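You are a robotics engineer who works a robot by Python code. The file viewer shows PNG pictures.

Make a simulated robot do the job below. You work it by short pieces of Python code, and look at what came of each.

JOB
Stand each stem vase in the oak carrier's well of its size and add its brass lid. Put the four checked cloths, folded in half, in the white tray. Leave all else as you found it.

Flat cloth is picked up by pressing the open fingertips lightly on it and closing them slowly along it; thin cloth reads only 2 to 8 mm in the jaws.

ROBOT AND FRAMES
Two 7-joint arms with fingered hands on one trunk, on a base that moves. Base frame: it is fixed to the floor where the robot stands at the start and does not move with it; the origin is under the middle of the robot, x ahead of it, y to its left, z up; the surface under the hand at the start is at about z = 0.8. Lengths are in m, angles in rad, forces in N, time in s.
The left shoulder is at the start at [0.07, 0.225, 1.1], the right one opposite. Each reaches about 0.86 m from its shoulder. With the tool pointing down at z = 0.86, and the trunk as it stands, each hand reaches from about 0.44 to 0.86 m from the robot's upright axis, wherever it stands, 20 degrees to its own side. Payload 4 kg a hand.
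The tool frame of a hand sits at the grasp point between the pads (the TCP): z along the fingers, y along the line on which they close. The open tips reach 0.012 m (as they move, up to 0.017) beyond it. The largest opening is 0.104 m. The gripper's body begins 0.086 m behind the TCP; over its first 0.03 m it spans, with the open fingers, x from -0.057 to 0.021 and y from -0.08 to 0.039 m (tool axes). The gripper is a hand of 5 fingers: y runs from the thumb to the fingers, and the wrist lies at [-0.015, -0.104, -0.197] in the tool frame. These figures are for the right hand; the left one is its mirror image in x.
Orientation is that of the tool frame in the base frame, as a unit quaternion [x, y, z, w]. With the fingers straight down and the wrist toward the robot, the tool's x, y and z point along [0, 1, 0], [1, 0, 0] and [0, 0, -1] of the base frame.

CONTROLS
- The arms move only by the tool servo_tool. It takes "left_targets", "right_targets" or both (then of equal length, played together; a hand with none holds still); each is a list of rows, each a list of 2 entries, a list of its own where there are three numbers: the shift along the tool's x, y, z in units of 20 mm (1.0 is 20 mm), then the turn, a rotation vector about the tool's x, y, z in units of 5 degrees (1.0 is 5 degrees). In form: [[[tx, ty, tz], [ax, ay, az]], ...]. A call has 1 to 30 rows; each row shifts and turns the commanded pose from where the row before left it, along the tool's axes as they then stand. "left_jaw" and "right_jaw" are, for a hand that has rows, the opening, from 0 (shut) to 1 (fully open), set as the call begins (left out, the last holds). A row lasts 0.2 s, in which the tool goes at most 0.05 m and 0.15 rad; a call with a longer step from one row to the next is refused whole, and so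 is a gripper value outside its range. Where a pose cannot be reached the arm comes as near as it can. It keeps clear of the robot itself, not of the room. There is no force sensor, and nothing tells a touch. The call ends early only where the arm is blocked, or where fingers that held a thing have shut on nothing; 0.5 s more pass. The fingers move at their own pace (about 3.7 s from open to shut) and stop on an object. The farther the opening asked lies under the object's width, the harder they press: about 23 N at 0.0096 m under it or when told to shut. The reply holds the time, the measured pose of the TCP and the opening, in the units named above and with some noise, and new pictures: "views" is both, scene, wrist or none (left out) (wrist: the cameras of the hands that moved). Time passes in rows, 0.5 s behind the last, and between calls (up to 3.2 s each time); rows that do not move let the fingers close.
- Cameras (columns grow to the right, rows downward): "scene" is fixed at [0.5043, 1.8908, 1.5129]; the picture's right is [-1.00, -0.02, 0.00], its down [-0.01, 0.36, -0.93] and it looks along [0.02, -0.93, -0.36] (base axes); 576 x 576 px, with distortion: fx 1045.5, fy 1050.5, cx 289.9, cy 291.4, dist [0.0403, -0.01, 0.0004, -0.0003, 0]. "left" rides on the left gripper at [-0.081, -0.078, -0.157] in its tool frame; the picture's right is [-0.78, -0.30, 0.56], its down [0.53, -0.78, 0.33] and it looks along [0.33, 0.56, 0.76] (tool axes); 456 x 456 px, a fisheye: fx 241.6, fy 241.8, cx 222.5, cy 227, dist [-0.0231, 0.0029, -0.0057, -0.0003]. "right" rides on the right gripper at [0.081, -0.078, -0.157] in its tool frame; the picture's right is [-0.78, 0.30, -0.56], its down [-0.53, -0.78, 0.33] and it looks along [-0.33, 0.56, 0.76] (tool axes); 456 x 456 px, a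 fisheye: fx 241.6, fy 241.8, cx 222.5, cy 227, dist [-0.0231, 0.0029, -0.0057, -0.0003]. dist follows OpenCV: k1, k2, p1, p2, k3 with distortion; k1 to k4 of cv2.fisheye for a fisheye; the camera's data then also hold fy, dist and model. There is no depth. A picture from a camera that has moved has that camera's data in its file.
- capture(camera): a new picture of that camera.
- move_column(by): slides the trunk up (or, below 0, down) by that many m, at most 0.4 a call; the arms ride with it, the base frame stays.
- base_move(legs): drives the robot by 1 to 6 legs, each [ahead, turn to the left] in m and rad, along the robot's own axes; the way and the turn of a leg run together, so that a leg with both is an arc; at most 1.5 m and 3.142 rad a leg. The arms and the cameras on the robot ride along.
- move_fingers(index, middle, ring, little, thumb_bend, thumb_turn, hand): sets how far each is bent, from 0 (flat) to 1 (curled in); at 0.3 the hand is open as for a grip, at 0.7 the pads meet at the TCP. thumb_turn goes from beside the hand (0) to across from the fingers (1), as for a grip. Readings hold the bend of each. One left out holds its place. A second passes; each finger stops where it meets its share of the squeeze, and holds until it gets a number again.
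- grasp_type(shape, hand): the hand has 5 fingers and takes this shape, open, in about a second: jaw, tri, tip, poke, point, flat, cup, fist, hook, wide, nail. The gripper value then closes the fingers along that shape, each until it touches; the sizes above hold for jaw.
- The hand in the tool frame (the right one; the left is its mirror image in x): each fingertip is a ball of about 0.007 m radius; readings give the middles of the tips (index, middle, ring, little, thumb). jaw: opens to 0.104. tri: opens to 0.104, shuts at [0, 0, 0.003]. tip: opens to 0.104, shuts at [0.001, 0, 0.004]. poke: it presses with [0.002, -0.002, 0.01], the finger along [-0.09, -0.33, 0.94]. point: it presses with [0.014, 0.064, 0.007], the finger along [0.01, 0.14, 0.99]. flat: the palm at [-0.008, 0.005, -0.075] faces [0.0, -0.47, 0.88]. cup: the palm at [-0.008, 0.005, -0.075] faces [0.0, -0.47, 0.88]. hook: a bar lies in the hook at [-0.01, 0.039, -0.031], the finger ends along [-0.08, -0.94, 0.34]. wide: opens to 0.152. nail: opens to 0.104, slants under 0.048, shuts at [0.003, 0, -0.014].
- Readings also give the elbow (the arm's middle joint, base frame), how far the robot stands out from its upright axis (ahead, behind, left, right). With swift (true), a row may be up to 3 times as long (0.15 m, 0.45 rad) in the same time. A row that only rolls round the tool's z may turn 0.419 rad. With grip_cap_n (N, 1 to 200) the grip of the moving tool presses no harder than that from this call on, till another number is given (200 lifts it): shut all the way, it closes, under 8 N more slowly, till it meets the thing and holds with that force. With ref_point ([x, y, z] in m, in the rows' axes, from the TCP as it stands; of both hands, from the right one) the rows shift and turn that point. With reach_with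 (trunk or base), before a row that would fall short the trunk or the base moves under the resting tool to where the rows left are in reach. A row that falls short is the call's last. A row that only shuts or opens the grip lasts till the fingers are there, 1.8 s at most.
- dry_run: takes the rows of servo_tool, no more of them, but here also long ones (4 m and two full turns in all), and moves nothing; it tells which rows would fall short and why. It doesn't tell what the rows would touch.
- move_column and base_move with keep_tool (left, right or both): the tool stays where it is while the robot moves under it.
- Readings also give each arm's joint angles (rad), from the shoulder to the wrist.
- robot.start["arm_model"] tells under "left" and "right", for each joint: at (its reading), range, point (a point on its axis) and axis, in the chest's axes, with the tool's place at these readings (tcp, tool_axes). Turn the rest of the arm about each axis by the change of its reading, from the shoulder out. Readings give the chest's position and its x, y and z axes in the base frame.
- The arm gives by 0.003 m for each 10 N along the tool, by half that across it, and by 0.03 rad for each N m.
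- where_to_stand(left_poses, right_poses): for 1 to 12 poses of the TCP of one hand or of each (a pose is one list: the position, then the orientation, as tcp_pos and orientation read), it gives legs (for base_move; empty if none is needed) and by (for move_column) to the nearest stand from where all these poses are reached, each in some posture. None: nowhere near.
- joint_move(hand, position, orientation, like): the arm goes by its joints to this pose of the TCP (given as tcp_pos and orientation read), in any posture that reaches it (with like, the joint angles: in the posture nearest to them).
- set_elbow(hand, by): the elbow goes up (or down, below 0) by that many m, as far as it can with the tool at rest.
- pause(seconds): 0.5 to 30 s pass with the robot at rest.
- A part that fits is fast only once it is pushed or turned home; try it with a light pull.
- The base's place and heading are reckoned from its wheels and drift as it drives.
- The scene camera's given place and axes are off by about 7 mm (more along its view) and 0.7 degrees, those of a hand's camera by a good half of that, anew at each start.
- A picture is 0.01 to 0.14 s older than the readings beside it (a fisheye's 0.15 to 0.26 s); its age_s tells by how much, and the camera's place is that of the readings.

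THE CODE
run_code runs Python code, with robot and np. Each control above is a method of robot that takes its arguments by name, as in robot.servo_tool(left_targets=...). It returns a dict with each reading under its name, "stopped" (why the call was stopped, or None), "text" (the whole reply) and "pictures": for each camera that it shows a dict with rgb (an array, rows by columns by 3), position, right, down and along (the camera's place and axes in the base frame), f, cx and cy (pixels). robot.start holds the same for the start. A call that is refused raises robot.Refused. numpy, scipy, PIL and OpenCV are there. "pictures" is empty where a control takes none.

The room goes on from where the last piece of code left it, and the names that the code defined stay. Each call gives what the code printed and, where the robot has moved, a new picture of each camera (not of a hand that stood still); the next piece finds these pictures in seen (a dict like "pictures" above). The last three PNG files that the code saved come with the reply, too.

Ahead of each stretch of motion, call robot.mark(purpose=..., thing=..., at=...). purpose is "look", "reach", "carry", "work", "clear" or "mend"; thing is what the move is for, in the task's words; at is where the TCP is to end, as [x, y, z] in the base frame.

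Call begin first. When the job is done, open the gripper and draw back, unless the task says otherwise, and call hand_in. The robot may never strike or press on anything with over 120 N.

Request:
begin()

```text
The code runs in /workdir/runs/start0.
clock: 0.0
left_tcp_pos: [0.4319, 0.1827, 1.0505]
left_orientation: [0.707, 0.707, 0.0, 0.0]
left_finger_gap: 0.1037
left_shape: jaw
left_bend: [0.3, 0.3, 0.3, 0.3, 0.3, 0.97]
left_fingertips: [[-0.0054, 0.0577, 0.0035], [0.012, 0.0587, 0.004], [0.0286, 0.0603, -0.0005], [0.0431, 0.0568, -0.0192], [-0.0002, -0.0586, 0.0019]]
left_joint angles: [1.801, 0.97, -1.243, 2.3, 1.386, -1.71, 1.279]
left_elbow: [0.265, 0.487, 1.152]
right_tcp_pos: [0.4546, -0.2563, 1.0308]
right_orientation: [0.707, 0.707, 0.0, 0.0]
right_finger_gap: 0.1037
right_shape: jaw
right_bend: [0.3, 0.3, 0.3, 0.3, 0.3, 0.97]
right_fingertips: [[0.0059, 0.0586, 0.003], [-0.0107, 0.0592, 0.0036], [-0.0286, 0.0589, 0.0], [-0.0426, 0.0576, -0.0189], [0.0, -0.0592, 0.0021]]
right_joint angles: [1.396, 1.131, -0.874, 2.253, 1.278, -1.714, 0.986]
right_elbow: [0.224, -0.517, 1.086]
trunk travel left (down, up): [-0.595, 0.345]
robot x, y, heading: [-0.0027, -0.003, -0.002]
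stands out: [0.53, 0.27, 0.56, 0.59]
chest position: [0.0002, 0.0, 1.0997]
chest axes: [[1.0, 0.0, -0.0001], [0.0, 1.0, 0.0], [0.0001, 0.0, 1.0]]
at 0 s; pictures: scene, right, left
```

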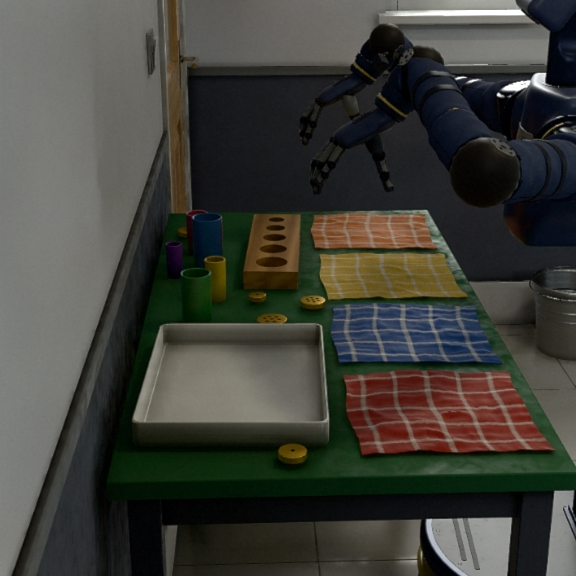

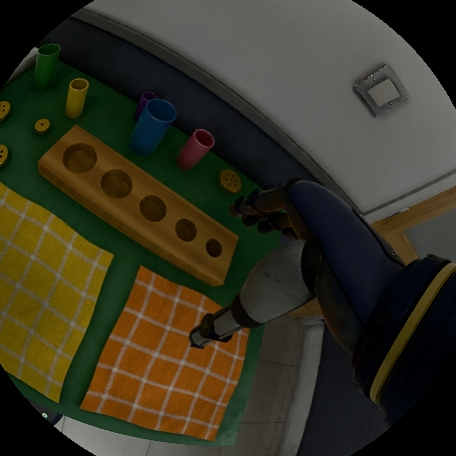

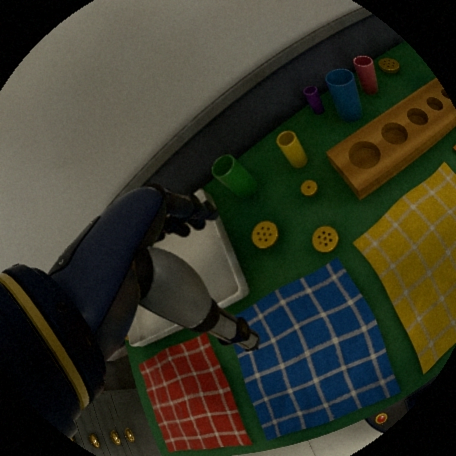

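```python
import json, cv2
from PIL import Image
st=robot.start
print(st.keys())
for k,v in st.items():
    if k not in('pictures','text'): print(k, v)
for c,p in st['pictures'].items():
    print(c,{k:v for k,v in p.items() if k!='rgb'}, p['rgb'].shape)
def up(rgb,box=None,s=3,name='a.png',gamma=0.7):
    im=rgb if box is None else rgb[box[1]:box[3],box[0]:box[2]]
    im=(255*(im/255.0)**gamma).astype(np.uint8)
    im=cv2.resize(im,None,fx=s,fy=s,interpolation=cv2.INTER_CUBIC)
    Image.fromarray(im).save(name)
up(st['pictures']['scene']['rgb'],(90,190,576,510),3,'s.png')
up(st['pictures']['left']['rgb'],None,3,'l.png')
up(st['pictures']['right']['rgb'],None,3,'r.png')
```

```text
dict_keys(['stopped', 'text', 'clock', 'left_tcp_pos', 'left_orientation', 'left_finger_gap', 'left_shape', 'left_bend', 'left_fingertips', 'left_joint angles', 'left_elbow', 'right_tcp_pos', 'right_orientation', 'right_finger_gap', 'right_shape', 'right_bend', 'right_fingertips', 'right_joint angles', 'right_elbow', 'trunk travel left (down, up)', 'robot x, y, heading', 'stands out', 'chest position', 'chest axes', 'pictures', 'arm_model'])
stopped None
clock 0.0
left_tcp_pos [0.4319, 0.1827, 1.0505]
left_orientation [0.707, 0.707, 0.0, 0.0]
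left_finger_gap 0.1037
left_shape jaw
left_bend [0.3, 0.3, 0.3, 0.3, 0.3, 0.97]
left_fingertips [[-0.0054, 0.0577, 0.0035], [0.012, 0.0587, 0.004], [0.0286, 0.0603, -0.0005], [0.0431, 0.0568, -0.0192], [-0.0002, -0.0586, 0.0019]]
left_joint angles [1.801, 0.97, -1.243, 2.3, 1.386, -1.71, 1.279]
left_elbow [0.265, 0.487, 1.152]
right_tcp_pos [0.4546, -0.2563, 1.0308]
right_orientation [0.707, 0.707, 0.0, 0.0]
right_finger_gap 0.1037
right_shape jaw
right_bend [0.3, 0.3, 0.3, 0.3, 0.3, 0.97]
right_fingertips [[0.0059, 0.0586, 0.003], [-0.0107, 0.0592, 0.0036], [-0.0286, 0.0589, 0.0], [-0.0426, 0.0576, -0.0189], [0.0, -0.0592, 0.0021]]
right_joint angles [1.396, 1.131, -0.874, 2.253, 1.278, -1.714, 0.986]
right_elbow [0.224, -0.517, 1.086]
trunk travel left (down, up) [-0.595, 0.345]
robot x, y, heading [-0.0027, -0.003, -0.002]
stands out [0.53, 0.27, 0.56, 0.59]
chest position [0.0002, 0.0, 1.0997]
chest axes [[1.0, 0.0, -0.0001], [0.0, 1.0, 0.0], [0.0001, 0.0, 1.0]]
arm_model {'left': {'at': [1.80188, 0.96988, -1.24198, 2.30087, 1.38579, -1.70972, 1.27968], 'range': [[-1.15192, 2.96706], [-0.40143, 2.56563], [-2.56563, 2.56563], [0.03491, 2.51327], [-2.86234, 2.86234], [-2.00713, 2.00713], [-3.00197, 3.00197]], 'point': [[0.0698, 0.155, 0.0001], [0.0698, 0.225, 0.0001], [0.1243, 0.3067, 0.0129], [0.2652, 0.4865, 0.0527], [0.2968, 0.3975, 0.0891], [0.3272, 0.1975, 0.1483], [0.3603, 0.1976, 0.1044]], 'axis': [[0.0, -1.0, 0.0], [-0.2291, 0.0, 0.9734], [-0.5504, -0.8248, -0.1295], [0.4761, -0.1826, -0.8602], [-0.144, 0.9488, -0.2811], [-0.7651, -0.2869, -0.5765], [-0.6016, -0.0006, 0.7988]], 'slides': [False, False, False, False, False, False, False], 'tcp': [0.4316, 0.1827, -0.049], 'tool_axes': [[-0.0002, 1.0, 0.0006], [1.0, 0.0002, -0.0003], [-0.0003, 0.0006, -1.0]]}, 'right':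 {'at': [1.39644, 1.1308, -0.87476, 2.25392, 1.27758, -1.71339, 0.98541], 'range': [[-1.15192, 2.96706], [-0.40143, 2.56563], [-2.56563, 2.56563], [0.03491, 2.51327], [-2.86234, 2.86234], [-2.00713, 2.00713], [-3.00197, 3.00197]], 'point': [[0.0698, -0.155, 0.0001], [0.0698, -0.225, 0.0001], [0.1114, -0.3145, -0.0072], [0.2242, -0.517, -0.0141], [0.2756, -0.4451, 0.0352], [0.3498, -0.2713, 0.1286], [0.3829, -0.2713, 0.0847]], 'axis': [[0.0, -1.0, 0.0], [-0.1733, 0.0, -0.9849], [0.4195, -0.9047, -0.0738], [-0.4383, -0.2731, 0.8563], [0.3518, 0.8246, 0.443], [0.6651, -0.5532, 0.5016], [0.6021, -0.0001, -0.7985]], 'slides': [False, False, False, False, False, False, False], 'tcp': [0.4543, -0.2563, -0.0686], 'tool_axes': [[0.0008, 1.0, 0.0005], [1.0, -0.0008, 0.0003], [0.0003, 0.0005, -1.0]]}}
scene {'position': array([0.5043, 1.8908, 1.5129]), 'right': array([-0.9999, -0.0169,  0.    ]), 'down': array([-0.006 ,  0.3551, -0.9348]), 'along': array([ 0.0158, -0.9347, -0.3552]), 'f': 1045.5, 'cx': 289.9, 'cy': 291.4, 'fy': 1050.5, 'dist': array([ 0.0403, -0.01  ,  0.0004, -0.0003,  0.    ]), 'model': 'radial', 'age_s': 0.081} (576, 576, 3)
right {'position': array([ 0.3765, -0.1753,  1.1885]), 'right': array([ 0.2949, -0.777 ,  0.5561]), 'down': array([-0.7768, -0.5338, -0.3339]), 'along': array([ 0.5563, -0.3336, -0.7611]), 'f': 241.6, 'cx': 222.5, 'cy': 227.0, 'fy': 241.8, 'dist': array([-0.0231,  0.0029, -0.0057, -0.0003]), 'model': 'fisheye', 'age_s': 0.176} (456, 456, 3)
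left {'position': array([0.3549, 0.1009, 1.2075]), 'right': array([-0.2956, -0.7753, -0.5581]), 'down': array([-0.7769,  0.535 , -0.3319]), 'along': array([ 0.5559,  0.3355, -0.7605]), 'f': 241.6, 'cx': 222.5, 'cy': 227.0, 'fy': 241.8, 'dist': array([-0.0231,  0.0029, -0.0057, -0.0003]), 'model': 'fisheye', 'age_s': 0.194} (456, 456, 3)
at 0 s; pictures: s.png, l.png, r.png
```

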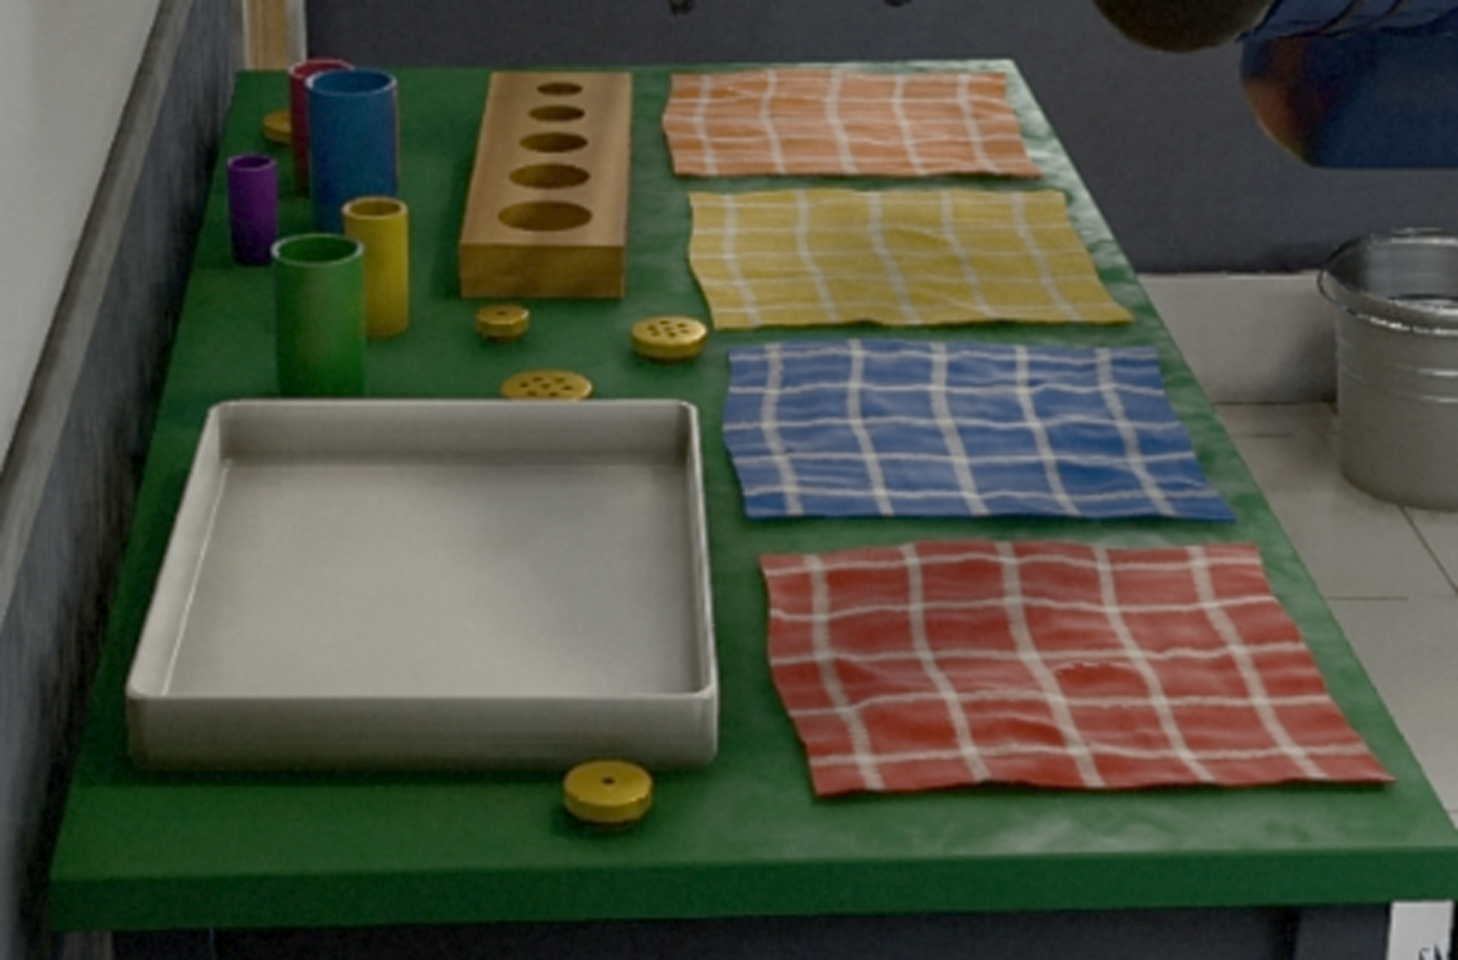

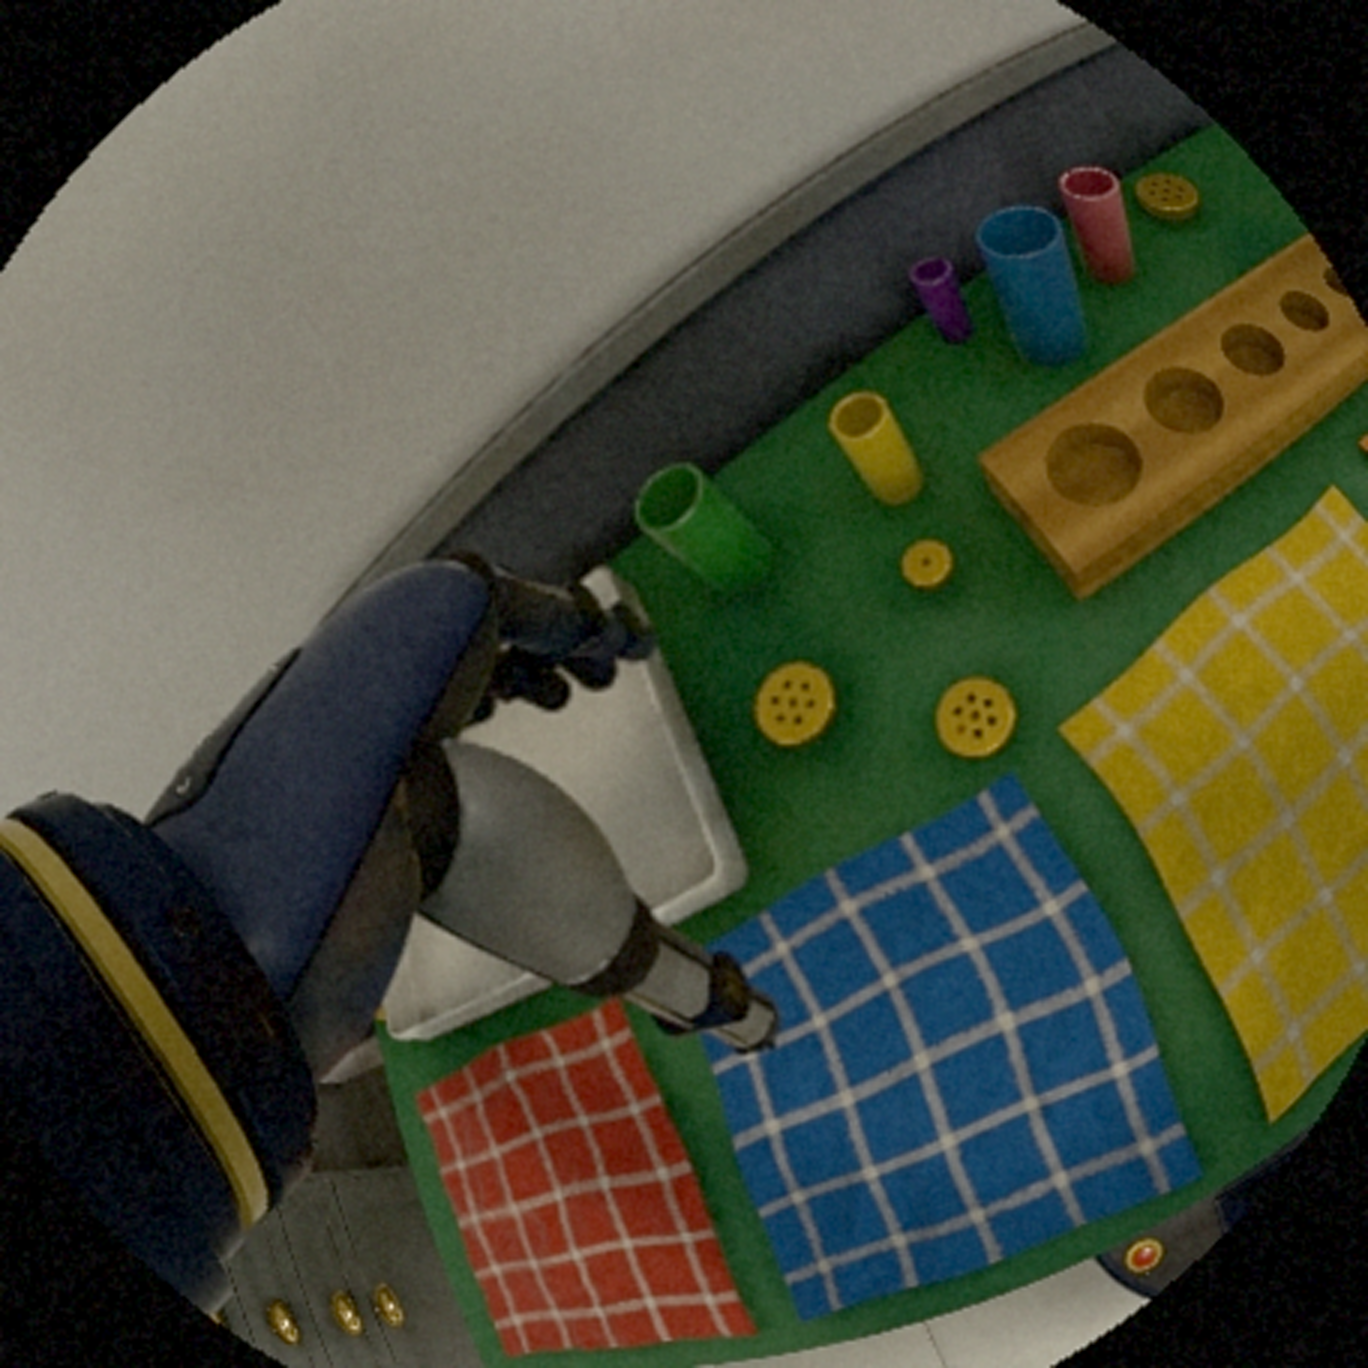

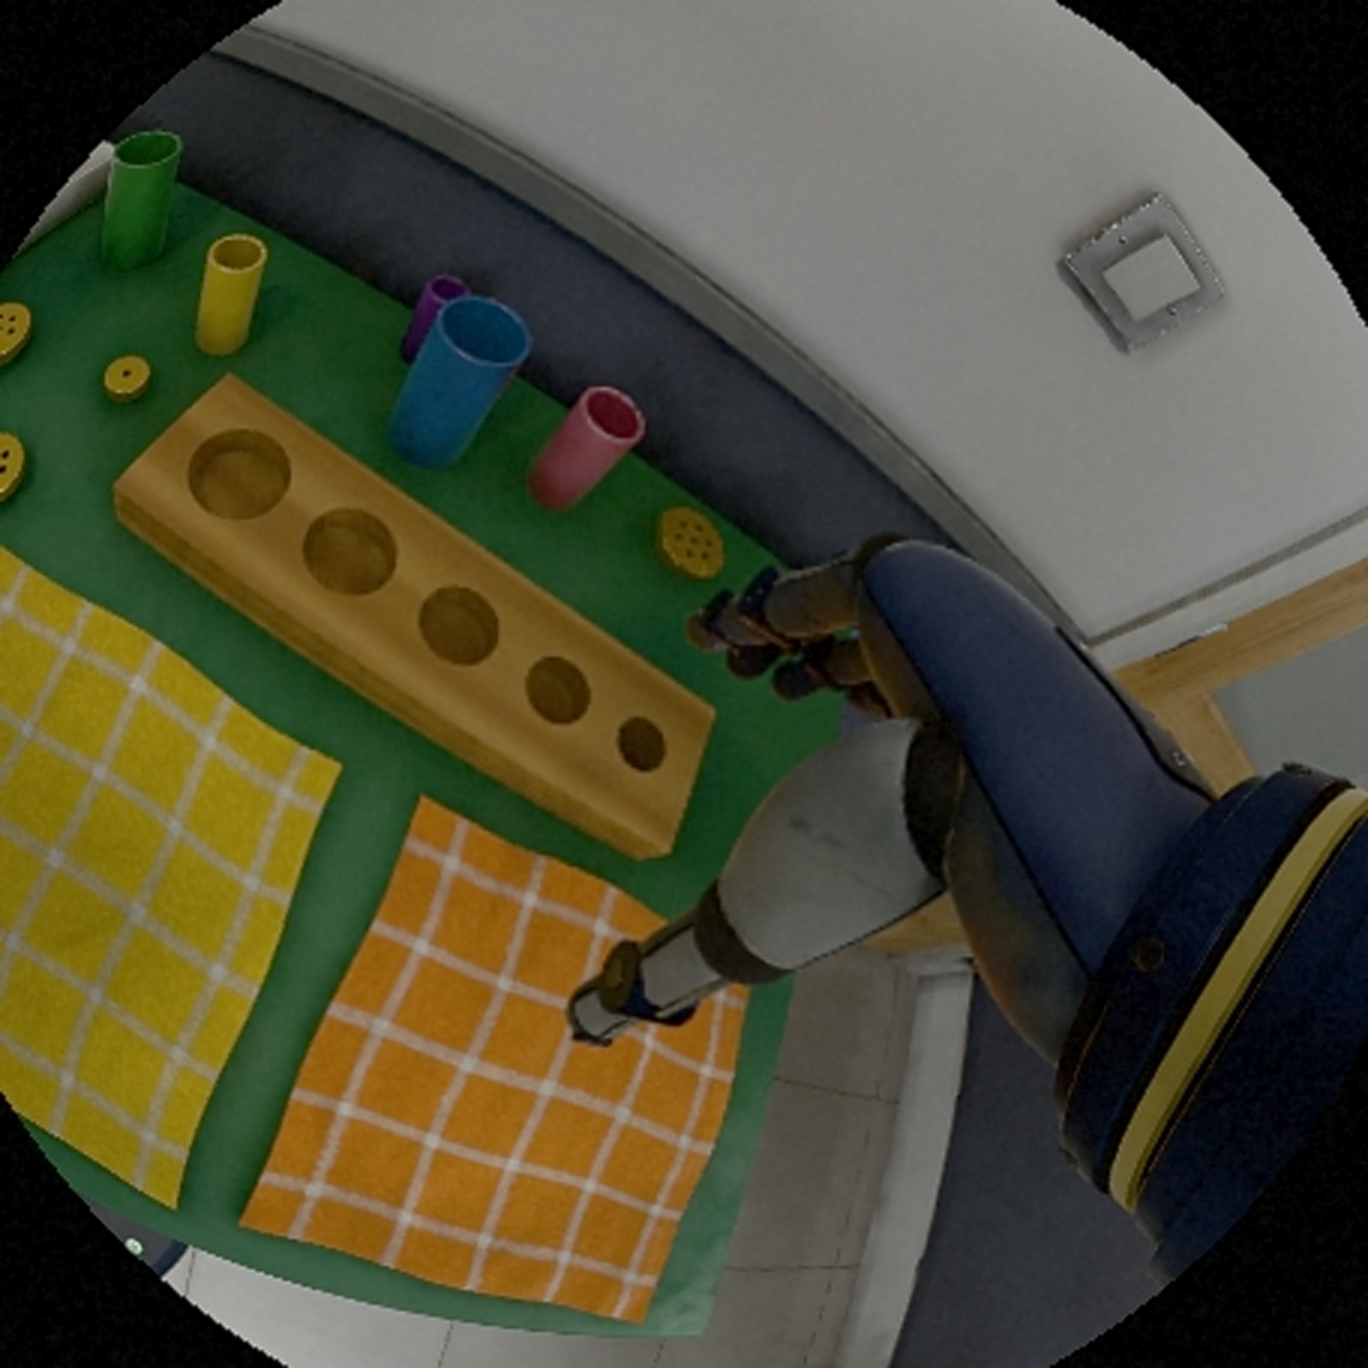

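```python
from scipy.spatial.transform import Rotation as Rot
from scipy.optimize import least_squares
def cap(c,n=4):
    ps=[robot.capture(camera=c) for i in range(n)]
    pp=[r['pictures'][c] for r in ps]
    p=dict(pp[-1])
    p['rgb']=np.mean([q['rgb'].astype(float) for q in pp],0)
    for k in('position','right','down','along'):
        p[k]=np.mean([q[k] for q in pp],0)
    p['reply']={k:v for k,v in ps[-1].items() if k!='pictures'}
    return p
S0=cap('scene',8);L0=cap('left',8);R0=cap('right',8)
print(S0['reply'])
def camR(p):
    M=np.stack([p['right'],p['down'],p['along']],1)
    U,_,Vt=np.linalg.svd(M);return U@Vt
def proj(p,X):
    X=np.atleast_2d(np.array(X,float))
    c=(X-p['position'])@camR(p)
    d=p['dist']
    if p['model']=='fisheye':
        r=np.hypot(c[:,0],c[:,1]);th=np.arctan2(r,c[:,2])
        td=th*(1+d[0]*th**2+d[1]*th**4+d[2]*th**6+d[3]*th**8)
        s=td/np.maximum(r,1e-12)
        return np.stack([p['f']*c[:,0]*s+p['cx'],p['fy']*c[:,1]*s+p['cy']],1)
    x=c[:,0]/c[:,2];y=c[:,1]/c[:,2];r2=x*x+y*y
    k=1+d[0]*r2+d[1]*r2**2+d[4]*r2**3
    xd=x*k+2*d[2]*x*y+d[3]*(r2+2*x*x);yd=y*k+d[2]*(r2+2*y*y)+2*d[3]*x*y
    return np.stack([p['f']*xd+p['cx'],p['fy']*yd+p['cy']],1)
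def ray(p,uv):
    uv=np.atleast_2d(np.array(uv,float))
    K=np.array([[p['f'],0,p['cx']],[0,p['fy'],p['cy']],[0,0,1]])
    if p['model']=='fisheye':
        x=(uv[:,0]-p['cx'])/p['f'];y=(uv[:,1]-p['cy'])/p['fy'];td=np.hypot(x,y);th=td.copy();d=p['dist']
        for i in range(20): th=td/(1+d[0]*th**2+d[1]*th**4+d[2]*th**6+d[3]*th**8)
        s=np.sin(th)/np.maximum(td,1e-12)
        v=np.stack([x*s,y*s,np.cos(th)],1)
    else:
        n=cv2.undistortPoints(uv.reshape(-1,1,2),K,np.array(p['dist'])).reshape(-1,2)
        v=np.c_[n,np.ones(len(n))];v/=np.linalg.norm(v,axis=1)[:,None]
    return v@camR(p).T
def onz(p,uv,z):
    v=ray(p,uv);t=(z-p['position'][2])/v[:,2]
    return p['position']+v*t[:,None]
def tri(obs):
    A=np.zeros((3,3));b=np.zeros(3)
    for p,uv in obs:
        v=ray(p,uv)[0];M=np.eye(3)-np.outer(v,v);A+=M;b+=M@p['position']
    X=np.linalg.solve(A,b)
    return X,[np.round(proj(p,X)[0]-uv,1) for p,uv in obs]
def zoom(p,box,s,name,gamma=0.7,pts=None,grid=10):
    x0,y0,x1,y1=[int(b) for b in box]
    im=np.clip(p['rgb'],0,255).astype(np.float32)
    M=np.array([[1/s,0,x0],[0,1/s,y0]])
    im=cv2.warpAffine(im,M,(int((x1-x0)*s),int((y1-y0)*s)),flags=cv2.INTER_CUBIC|cv2.WARP_INVERSE_MAP)
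    im=(255*(np.clip(im,0,255)/255.0)**gamma).astype(np.uint8).copy()
    if grid:
        for x in range((x0//grid+1)*grid,x1,grid):
            cv2.line(im,(int((x-x0)*s),0),(int((x-x0)*s),8),(255,255,255),1);cv2.putText(im,str(x),(int((x-x0)*s)-12,20),0,0.38,(255,255,255),1)
        for y in range((y0//grid+1)*grid,y1,grid):
            cv2.line(im,(0,int((y-y0)*s)),(8,int((y-y0)*s)),(255,255,255),1);cv2.putText(im,str(y),(10,int((y-y0)*s)+4),0,0.38,(255,255,255),1)
    if pts is not None:
        for u,v in pts: cv2.circle(im,(int(round((u-x0)*s)),int(round((v-y0)*s))),1,(255,0,255),-1)
    if name: Image.fromarray(im).save(name)
    return im
def ortho(p,z,xr,yr,res=0.001,name=None,gamma=0.7,grid=0.05,pts=None):
    xs=np.arange(xr[1],xr[0],-res);ys=np.arange(yr[1],yr[0],-res)
    Y,X=np.meshgrid(ys,xs)
    uv=proj(p,np.stack([X.ravel(),Y.ravel(),np.full(X.size,z)],1)).astype(np.float32)
    im=cv2.remap(p['rgb'].astype(np.float32),uv[:,0].reshape(X.shape),uv[:,1].reshape(X.shape),cv2.INTER_CUBIC)
    im=(255*(np.clip(im,0,255)/255.0)**gamma).astype(np.uint8).copy()
    if grid:
        ov=im.copy()
        for x in np.arange(np.ceil(xr[0]/grid)*grid,xr[1],grid):
            r=int(round((xr[1]-x)/res));cv2.line(ov,(0,r),(im.shape[1],r),(255,255,255),1)
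        for y in np.arange(np.ceil(yr[0]/grid)*grid,yr[1],grid):
            c=int(round((yr[1]-y)/res));cv2.line(ov,(c,0),(c,im.shape[0]),(255,255,255),1)
        im=cv2.addWeighted(im,0.75,ov,0.25,0)
        for x in np.arange(np.ceil(xr[0]/grid)*grid,xr[1],grid):
            r=int(round((xr[1]-x)/res));cv2.putText(im,'%.2f'%x,(2,r-2),0,0.4,(255,255,255),1)
        for y in np.arange(np.ceil(yr[0]/grid)*grid,yr[1],grid):
            c=int(round((yr[1]-y)/res));cv2.putText(im,'%.2f'%y,(c+2,12),0,0.4,(255,255,255),1)
    if pts is not None:
        for q in pts: cv2.circle(im,(int(round((yr[1]-q[1])/res)),int(round((xr[1]-q[0])/res))),1,(255,0,255),-1)
    if name: Image.fromarray(im).save(name)
    return im
zoom(S0,(150,195,350,345),7,'s.png')
zoom(L0,(190,40,456,290),5,'l.png')
zoom(R0,(0,30,270,300),5,'r.png')
```

```text
{'stopped': None, 'text': 'taken', 'taken': ''}
at 0 s; pictures: s.png, l.png, r.png
```

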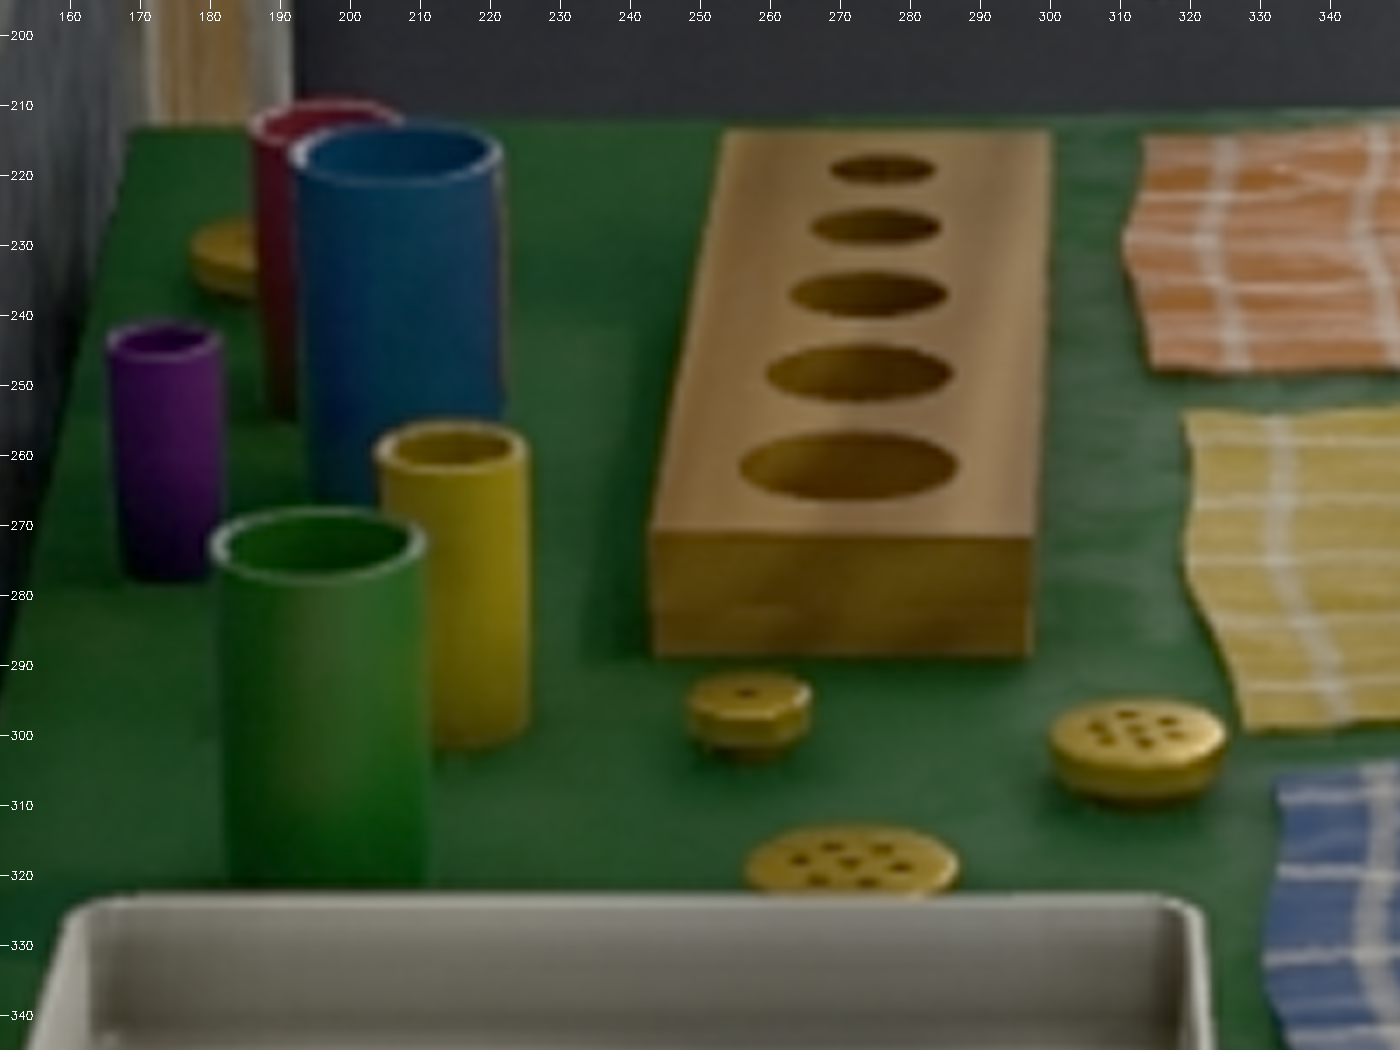

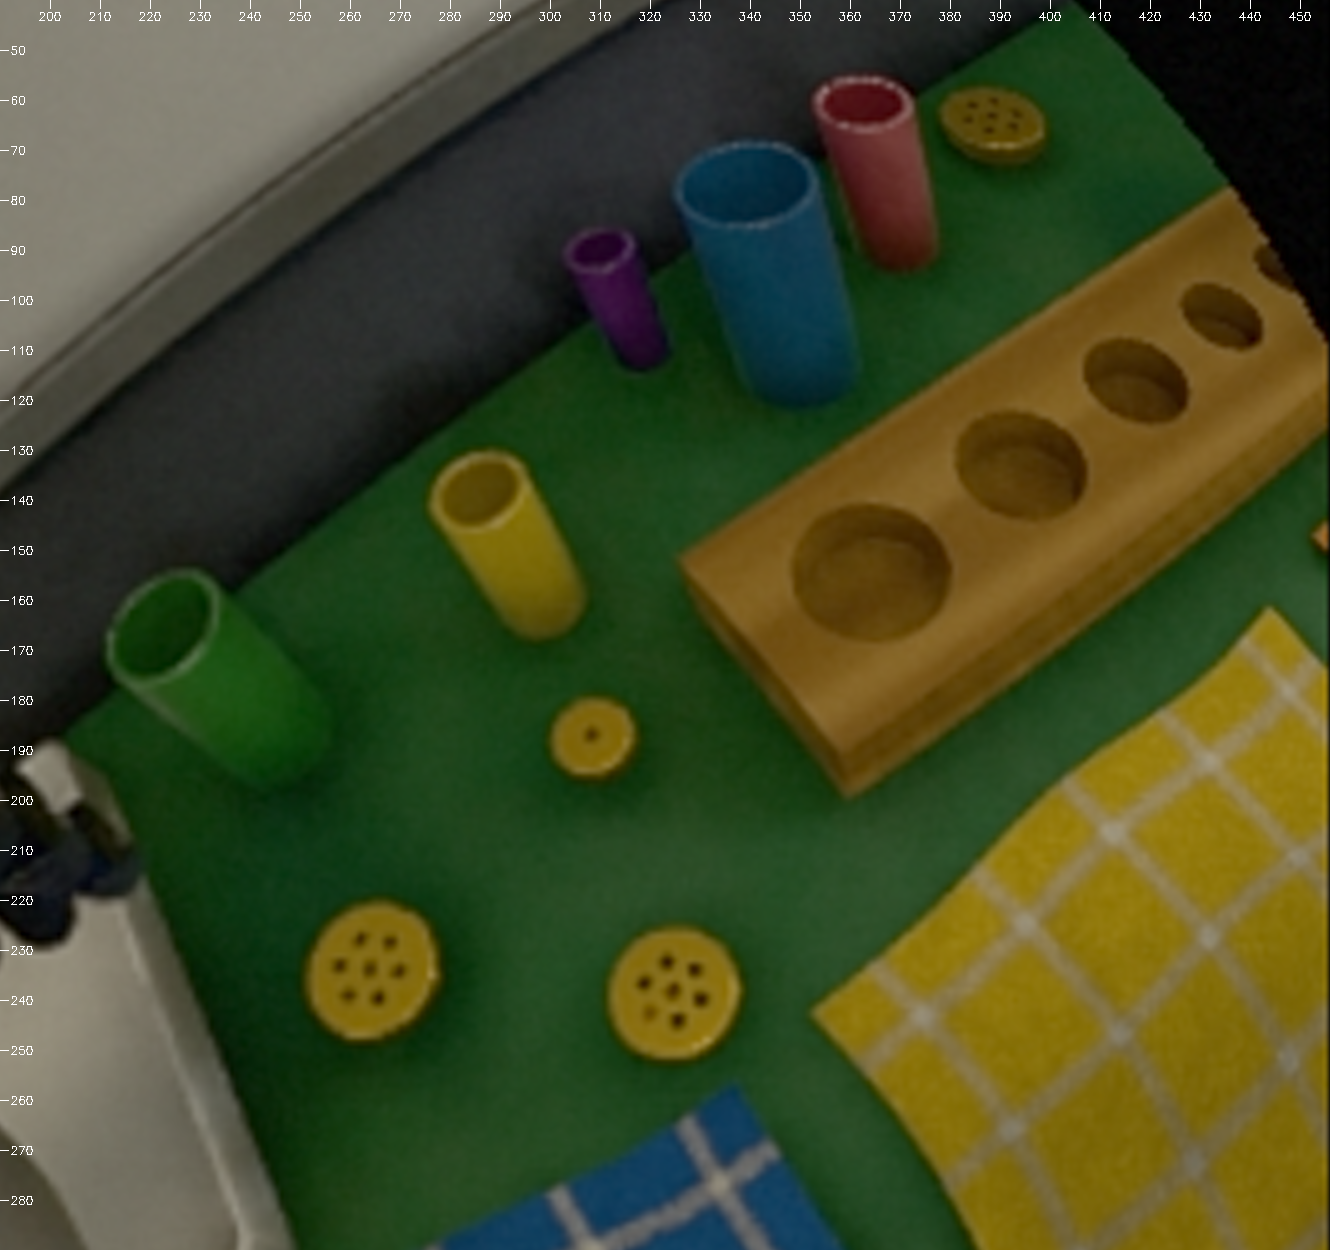

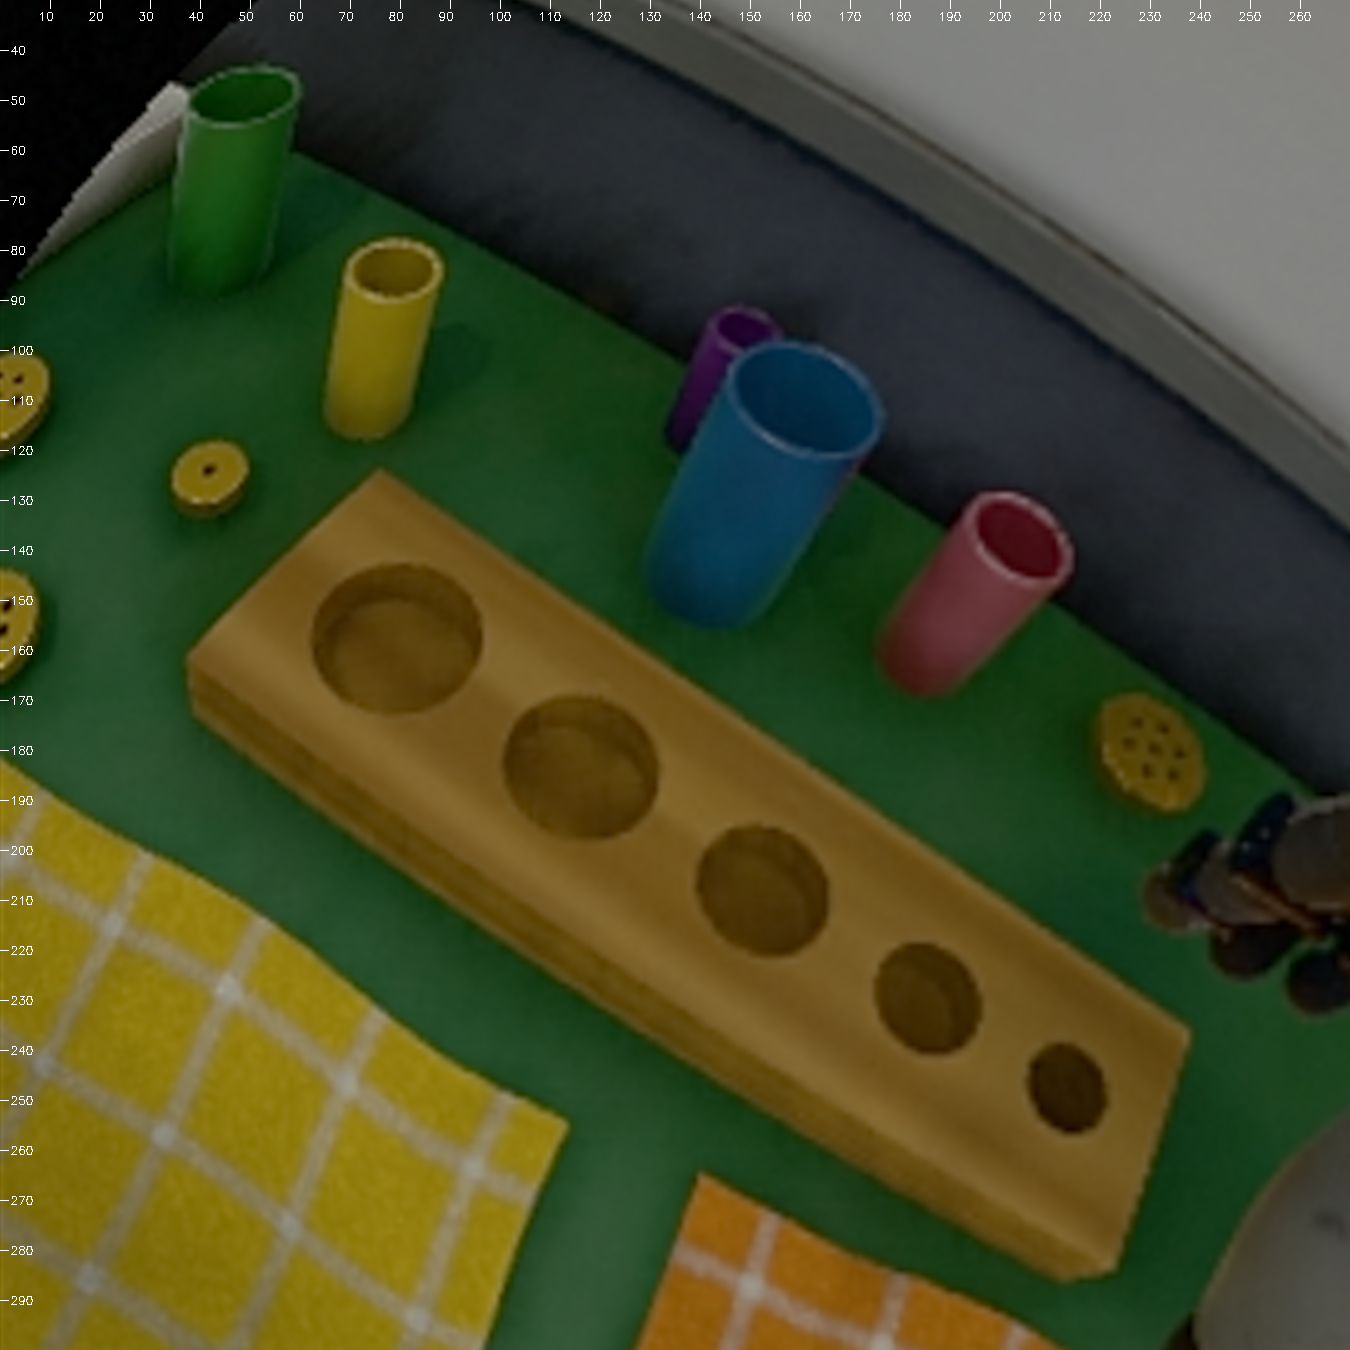

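```python
F={
'w1':dict(S=(271.3,261.6),L=(364.4,154.4),R=(79.4,157.6)),
'w2':dict(S=(272.6,248.3),L=(394.2,133),R=(116.2,183.4)),
'w3':dict(S=(274,237),L=(417.2,116),R=(152.6,208)),
'w4':dict(S=(275,227.4),L=(434.4,103.2),R=(185.6,229.6)),
'w5':dict(S=(276,219.1),R=(213.4,247.6)),
'c1':dict(S=(242.9,270.9),L=(325.8,152.2),R=(76,123.6)),
'c2':dict(S=(297.6,271.4),R=(37.4,161.8)),
'c3':dict(S=(253.4,213.6),R=(238.2,236.8)),
'c4':dict(S=(300.3,213.7),R=(223.2,283.8)),
'green':dict(S=(195.4,272.9),L=(222.6,165.2),R=(48.8,49)),
'yellow':dict(S=(214.4,259),L=(286,138),R=(78.8,83.8)),
'purple':dict(S=(173.6,243.6),L=(310.2,90.2),R=(148.8,95.6)),
'blue':dict(S=(206.6,216.9),L=(339.2,76.8),R=(161,110)),
'pink':dict(S=(197,212.6),L=(362.8,60.2),R=(203.6,137.8)),
'lA':dict(S=(256.7,293.9),L=(308.2,186.8),R=(41.8,124)),
'lB':dict(S=(312.4,299.3),L=(324.6,238.2)),
'lC':dict(S=(271.4,318.3),L=(264,233.8)),
'lD':dict(L=(388.4,63.2),R=(230.8,179.8)),
'y1':dict(S=(319.1,253.7),L=(444,161),R=(113.8,255.2)),
'y2':dict(S=(327.6,299.3),L=(352.2,242.6)),
'o1':dict(S=(314.6,247.6),R=(140,264.2)),
'b1':dict(S=(332.7,305.7),L=(337.2,257)),
'b2':dict(S=(476,305.7),L=(400,392.3)),
'b3':dict(S=(501.3,363.3),L=(267.3,440)),
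'y3':dict(S=(467,297),L=(424,374)),
'y4':dict(S=(444,254),R=(59,402)),
'o2':dict(S=(437,248.7),R=(80,408)),
'o3':dict(S=(425,214),R=(214.7,440.7)),
'r1':dict(S=(362,455),L=(139.3,364.3)),
'r2':dict(S=(554,450),L=(168.3,452)),
'r3':dict(S=(508.7,371.3),L=(252,444)),
}
cams0=dict(S=S0,L=L0,R=R0)
def corr(p,d):
    q=dict(p);M=camR(p);q['position']=p['position']+M@d[:3]
    M2=M@Rot.from_rotvec(d[3:]).as_matrix();q['right'],q['down'],q['along']=M2.T
    return q
names=list(F)
X0=np.array([tri([(cams0[c],np.array(uv)) for c,uv in F[n].items()])[0] for n in names])
sig=dict(S=np.array([.005,.005,.008,.007,.007,.007]),L=np.array([.0025,.0025,.004,.004,.004,.004]),R=np.array([.0025,.0025,.004,.004,.004,.004]))
def res(v):
    D={c:v[i*6:i*6+6] for i,c in enumerate('SLR')};X=v[18:].reshape(-1,3);r=[]
    C={c:corr(cams0[c],D[c]) for c in 'SLR'}
    for n,x in zip(names,X):
        for c,uv in F[n].items(): r+=list((proj(C[c],x)[0]-uv)/(0.4 if n[0] not in 'yobr' or len(n)>2 else 0.8))
    for c in 'SLR': r+=list(D[c]/sig[c])
    zs=[X[names.index(n)][2] for n in('w1','w2','w3','w4','w5','c1','c2','c3','c4')]
    r+=list((np.array(zs)-np.mean(zs))/0.0003)
    zs=[X[i][2] for i,n in enumerate(names) if len(n)==2 and n[0] in 'yobr']
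    r+=list((np.array(zs)-np.mean(zs))/0.002)
    return np.array(r)
sol=least_squares(res,np.r_[np.zeros(18),X0.ravel()],x_scale=0.001)
D={c:sol.x[i*6:i*6+6] for i,c in enumerate('SLR')};XX=dict(zip(names,sol.x[18:].reshape(-1,3)))
C={c:corr(cams0[c],D[c]) for c in 'SLR'}
np.set_printoptions(precision=4,suppress=True,linewidth=160)
print(D,sol.cost)
for n,x0 in zip(names,X0): print(n,XX[n],x0,[np.round(proj(C[c],XX[n])[0]-uv,1) for c,uv in F[n].items()])
```

```text
{'S': array([-0.0019, -0.001 , -0.0005, -0.0012, -0.003 ,  0.0001]), 'L': array([-0.0003, -0.0007, -0.0017, -0.0008, -0.0011, -0.0027]), 'R': array([-0.0012,  0.0008,  0.0009, -0.0031,  0.0026, -0.002 ])} 12.103053037140931
w1 [ 0.5812 -0.0433  0.8381] [ 0.5771 -0.0418  0.8416] [array([0.1, 0.1]), array([ 0.1, -0.3]), array([-0.1, -0.1])]
w2 [ 0.5813 -0.1245  0.8381] [ 0.5769 -0.1221  0.8419] [array([0.2, 0.2]), array([ 0.1, -0.2]), array([ 0. , -0.2])]
w3 [ 0.5813 -0.1991  0.8381] [ 0.5766 -0.1957  0.8423] [array([0. , 0.1]), array([0.1, 0. ]), array([ 0. , -0.1])]
w4 [ 0.5815 -0.2668  0.8381] [ 0.5765 -0.2624  0.8425] [array([ 0., -0.]), array([ 0. , -0.1]), array([-0., -0.])]
w5 [ 0.5814 -0.3274  0.8381] [ 0.5756 -0.3226  0.8439] [array([-0.,  0.]), array([-0.,  0.])]
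c1 [0.6338 0.0121 0.8382] [0.629  0.013  0.8424] [array([-0. ,  0.2]), array([-0.2, -0.2]), array([-0.1,  0.3])]
c2 [0.5293 0.0112 0.8381] [0.5253 0.0118 0.8413] [array([-0. , -0.1]), array([-0., -0.])]
c3 [ 0.6331 -0.3689  0.8381] [ 0.6266 -0.3632  0.8439] [array([0.2, 0. ]), array([ 0.1, -0.2])]
c4 [ 0.5289 -0.3695  0.8382] [ 0.5233 -0.3635  0.8444] [array([-0.4,  0. ]), array([-0.2,  0.3])]
green [0.7042 0.191  0.899 ] [0.6993 0.1896 0.9023] [array([-0.1, -0.1]), array([0. , 0.1]), array([-0.1,  0.1])]
yellow [0.6829 0.0605 0.8791] [0.6778 0.0606 0.8827] [array([ 0. , -0.1]), array([-0.1,  0.1]), array([0.1, 0.1])]
purple [ 0.7738 -0.0584  0.8695] [ 0.7674 -0.0572  0.8734] [array([ 0. , -0.2]), array([-0.4, -0.1]), array([-0.1,  0.5])]
blue [ 0.7125 -0.1092  0.9082] [ 0.7064 -0.1073  0.9119] [array([0. , 0.1]), array([ 0.2, -0. ]), array([ 0. , -0.2])]
pink [ 0.7421 -0.2041  0.8893] [ 0.7352 -0.201   0.8935] [array([ 0. , -0.1]), array([-0. ,  0.4]), array([ 0.2, -0.1])]
lA [0.6044 0.0794 0.8178] [0.6003 0.0798 0.8215] [array([-0.1, -0. ]), array([0.1, 0.2]), array([ 0.1, -0.1])]
lB [0.5009 0.1048 0.8176] [0.496  0.1056 0.8206] [array([-0., -0.]), array([0., 0.])]
lC [0.5726 0.1982 0.818 ] [0.5675 0.1975 0.8204] [array([0., 0.]), array([-0., -0.])]
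lD [ 0.7693 -0.3164  0.8177] [ 0.7667 -0.3138  0.8199] [array([0.1, 0.1]), array([ 0.1, -0.1])]
y1 [ 0.487  -0.1847  0.806 ] [ 0.4833 -0.1814  0.8105] [array([-0.2,  0.4]), array([0.2, 0.3]), array([ 0.2, -0.1])]
y2 [0.472  0.0672 0.8036] [0.4674 0.0684 0.8061] [array([ 0.2, -0.2]), array([-0.2, -0.1])]
o1 [ 0.4968 -0.2296  0.8051] [ 0.4922 -0.227   0.8097] [array([-0.4,  0.1]), array([-0.2,  0.3])]
b1 [0.464  0.1022 0.8045] [0.4594 0.1031 0.8073] [array([-0.3, -0.1]), array([0.1, 0.3])]
b2 [0.2007 0.0984 0.8045] [0.1972 0.0998 0.8052] [array([-0.1,  0. ]), array([0.1, 0.1])]
b3 [0.1961 0.3461 0.8037] [0.1931 0.3473 0.8037] [array([-0. , -0.2]), array([-0.1,  0.1])]
y3 [0.2092 0.0523 0.8043] [0.2054 0.0534 0.8048] [array([ 0.7, -0.3]), array([-0.4, -0.7])]
y4 [ 0.2248 -0.1989  0.8034] [ 0.2205 -0.1982  0.803 ] [array([-0.4, -0.3]), array([-0.3,  0.3])]
o2 [ 0.2336 -0.2325  0.804 ] [ 0.2297 -0.2316  0.8042] [array([ 0.6, -0.4]), array([ 0.2, -0.5])]
o3 [ 0.2351 -0.4855  0.8043] [ 0.2308 -0.4858  0.8045] [array([-0. , -0.1]), array([-0.,  0.])]
r1 [0.434  0.6457 0.8042] [0.4314 0.6437 0.8044] [array([ 0., -0.]), array([-0.1, -0. ])]
r2 [0.1733 0.6306 0.8061] [0.1711 0.6327 0.807 ] [array([0. , 0.2]), array([ 0.3, -0.2])]
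r3 [0.1909 0.3803 0.805 ] [0.1884 0.3816 0.8053] [array([-0.4,  0.2]), array([0.1, 0.6])]
at 0 s; pictures: none, as the robot has not moved
```

```python
from scipy.ndimage import map_coordinates
def samp(p,uv):
    return np.stack([map_coordinates(p['rgb'][:,:,k].astype(float),[uv[:,1],uv[:,0]],order=1,mode='nearest') for k in range(3)],1)
def radial(p,c,z,rs,angs):
    A,Rr=np.meshgrid(angs,rs,indexing='ij')
    P=np.stack([c[0]+Rr*np.cos(A),c[1]+Rr*np.sin(A),np.full(A.shape,z)],-1).reshape(-1,3)
    return samp(p,proj(p,P)).reshape(len(angs),len(rs),3)
def fitcirc(p,c,z,r,w=0.004,angs=None,it=3,verbose=False):
    from scipy.ndimage import gaussian_filter1d
    if angs is None: angs=np.radians(np.arange(0,360,5))
    c=np.array(c[:2],float)
    for i in range(it):
        rs=np.arange(r-w,r+w,0.0001)
        I=np.sqrt(np.clip(radial(p,c,z,rs,angs),0,None))
        g=np.linalg.norm(gaussian_filter1d(I,4,axis=1,order=1),axis=2)
        k=g.argmax(1);rr=rs[k]
        P=c+np.stack([rr*np.cos(angs),rr*np.sin(angs)],1)
        s=least_squares(lambda v:np.linalg.norm(P-v[:2],axis=1)-v[2],np.r_[c,r],loss='cauchy',f_scale=0.0004)
        c=s.x[:2];r=s.x[2];w=max(w*0.7,0.002)
    return c,r,np.median(np.abs(s.fun))
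for n,r in zip(('w1','w2','w3','w4','w5'),(.03,.026,.023,.02,.016)):
    for c in 'LRS':
        if c in F[n]:
            cc,rr,e=fitcirc(C[c],XX[n],XX[n][2],r);print(n,c,cc,round(2*rr,4),round(e,4))
print(onz(C['S'],[(243.3,288.7),(297.3,288.9)],0.8),onz(C['S'],[(243.3,288.7),(297.3,288.9)],0.803))
a=ortho(C['L'],0.802,(0.1,0.86),(-0.1,0.8),0.001,'l.png')
b=ortho(C['R'],0.802,(0.1,0.86),(-0.6,0.3),0.001,'r.png')
b=ortho(C['S'],0.802,(0.1,0.86),(-0.6,0.8),0.001,'s.png')
```

```text
w1 L [ 0.5821 -0.0428] 0.0613 0.0004
w1 R [ 0.5819 -0.0429] 0.061 0.0004
w1 S [ 0.5815 -0.0443] 0.0587 0.0005
w2 L [ 0.5813 -0.1243] 0.0535 0.0006
w2 R [ 0.5814 -0.1245] 0.0538 0.0004
w2 S [ 0.5811 -0.125 ] 0.0494 0.0006
w3 L [ 0.5819 -0.1991] 0.046 0.0005
w3 R [ 0.5815 -0.1995] 0.0466 0.0004
w3 S [ 0.5812 -0.1996] 0.0435 0.0007
w4 L [ 0.5818 -0.2671] 0.0387 0.0005
w4 R [ 0.5815 -0.2668] 0.0399 0.0004
w4 S [ 0.5804 -0.2661] 0.0378 0.0005
w5 R [ 0.5817 -0.3276] 0.0325 0.0004
w5 S [ 0.5804 -0.3252] 0.0301 0.0005
[[0.634  0.0058 0.8   ]
 [0.5298 0.0052 0.8   ]] [[0.6335 0.0137 0.803 ]
 [0.5297 0.0131 0.803 ]]
at 0 s; pictures: l.png, r.png, s.png
```

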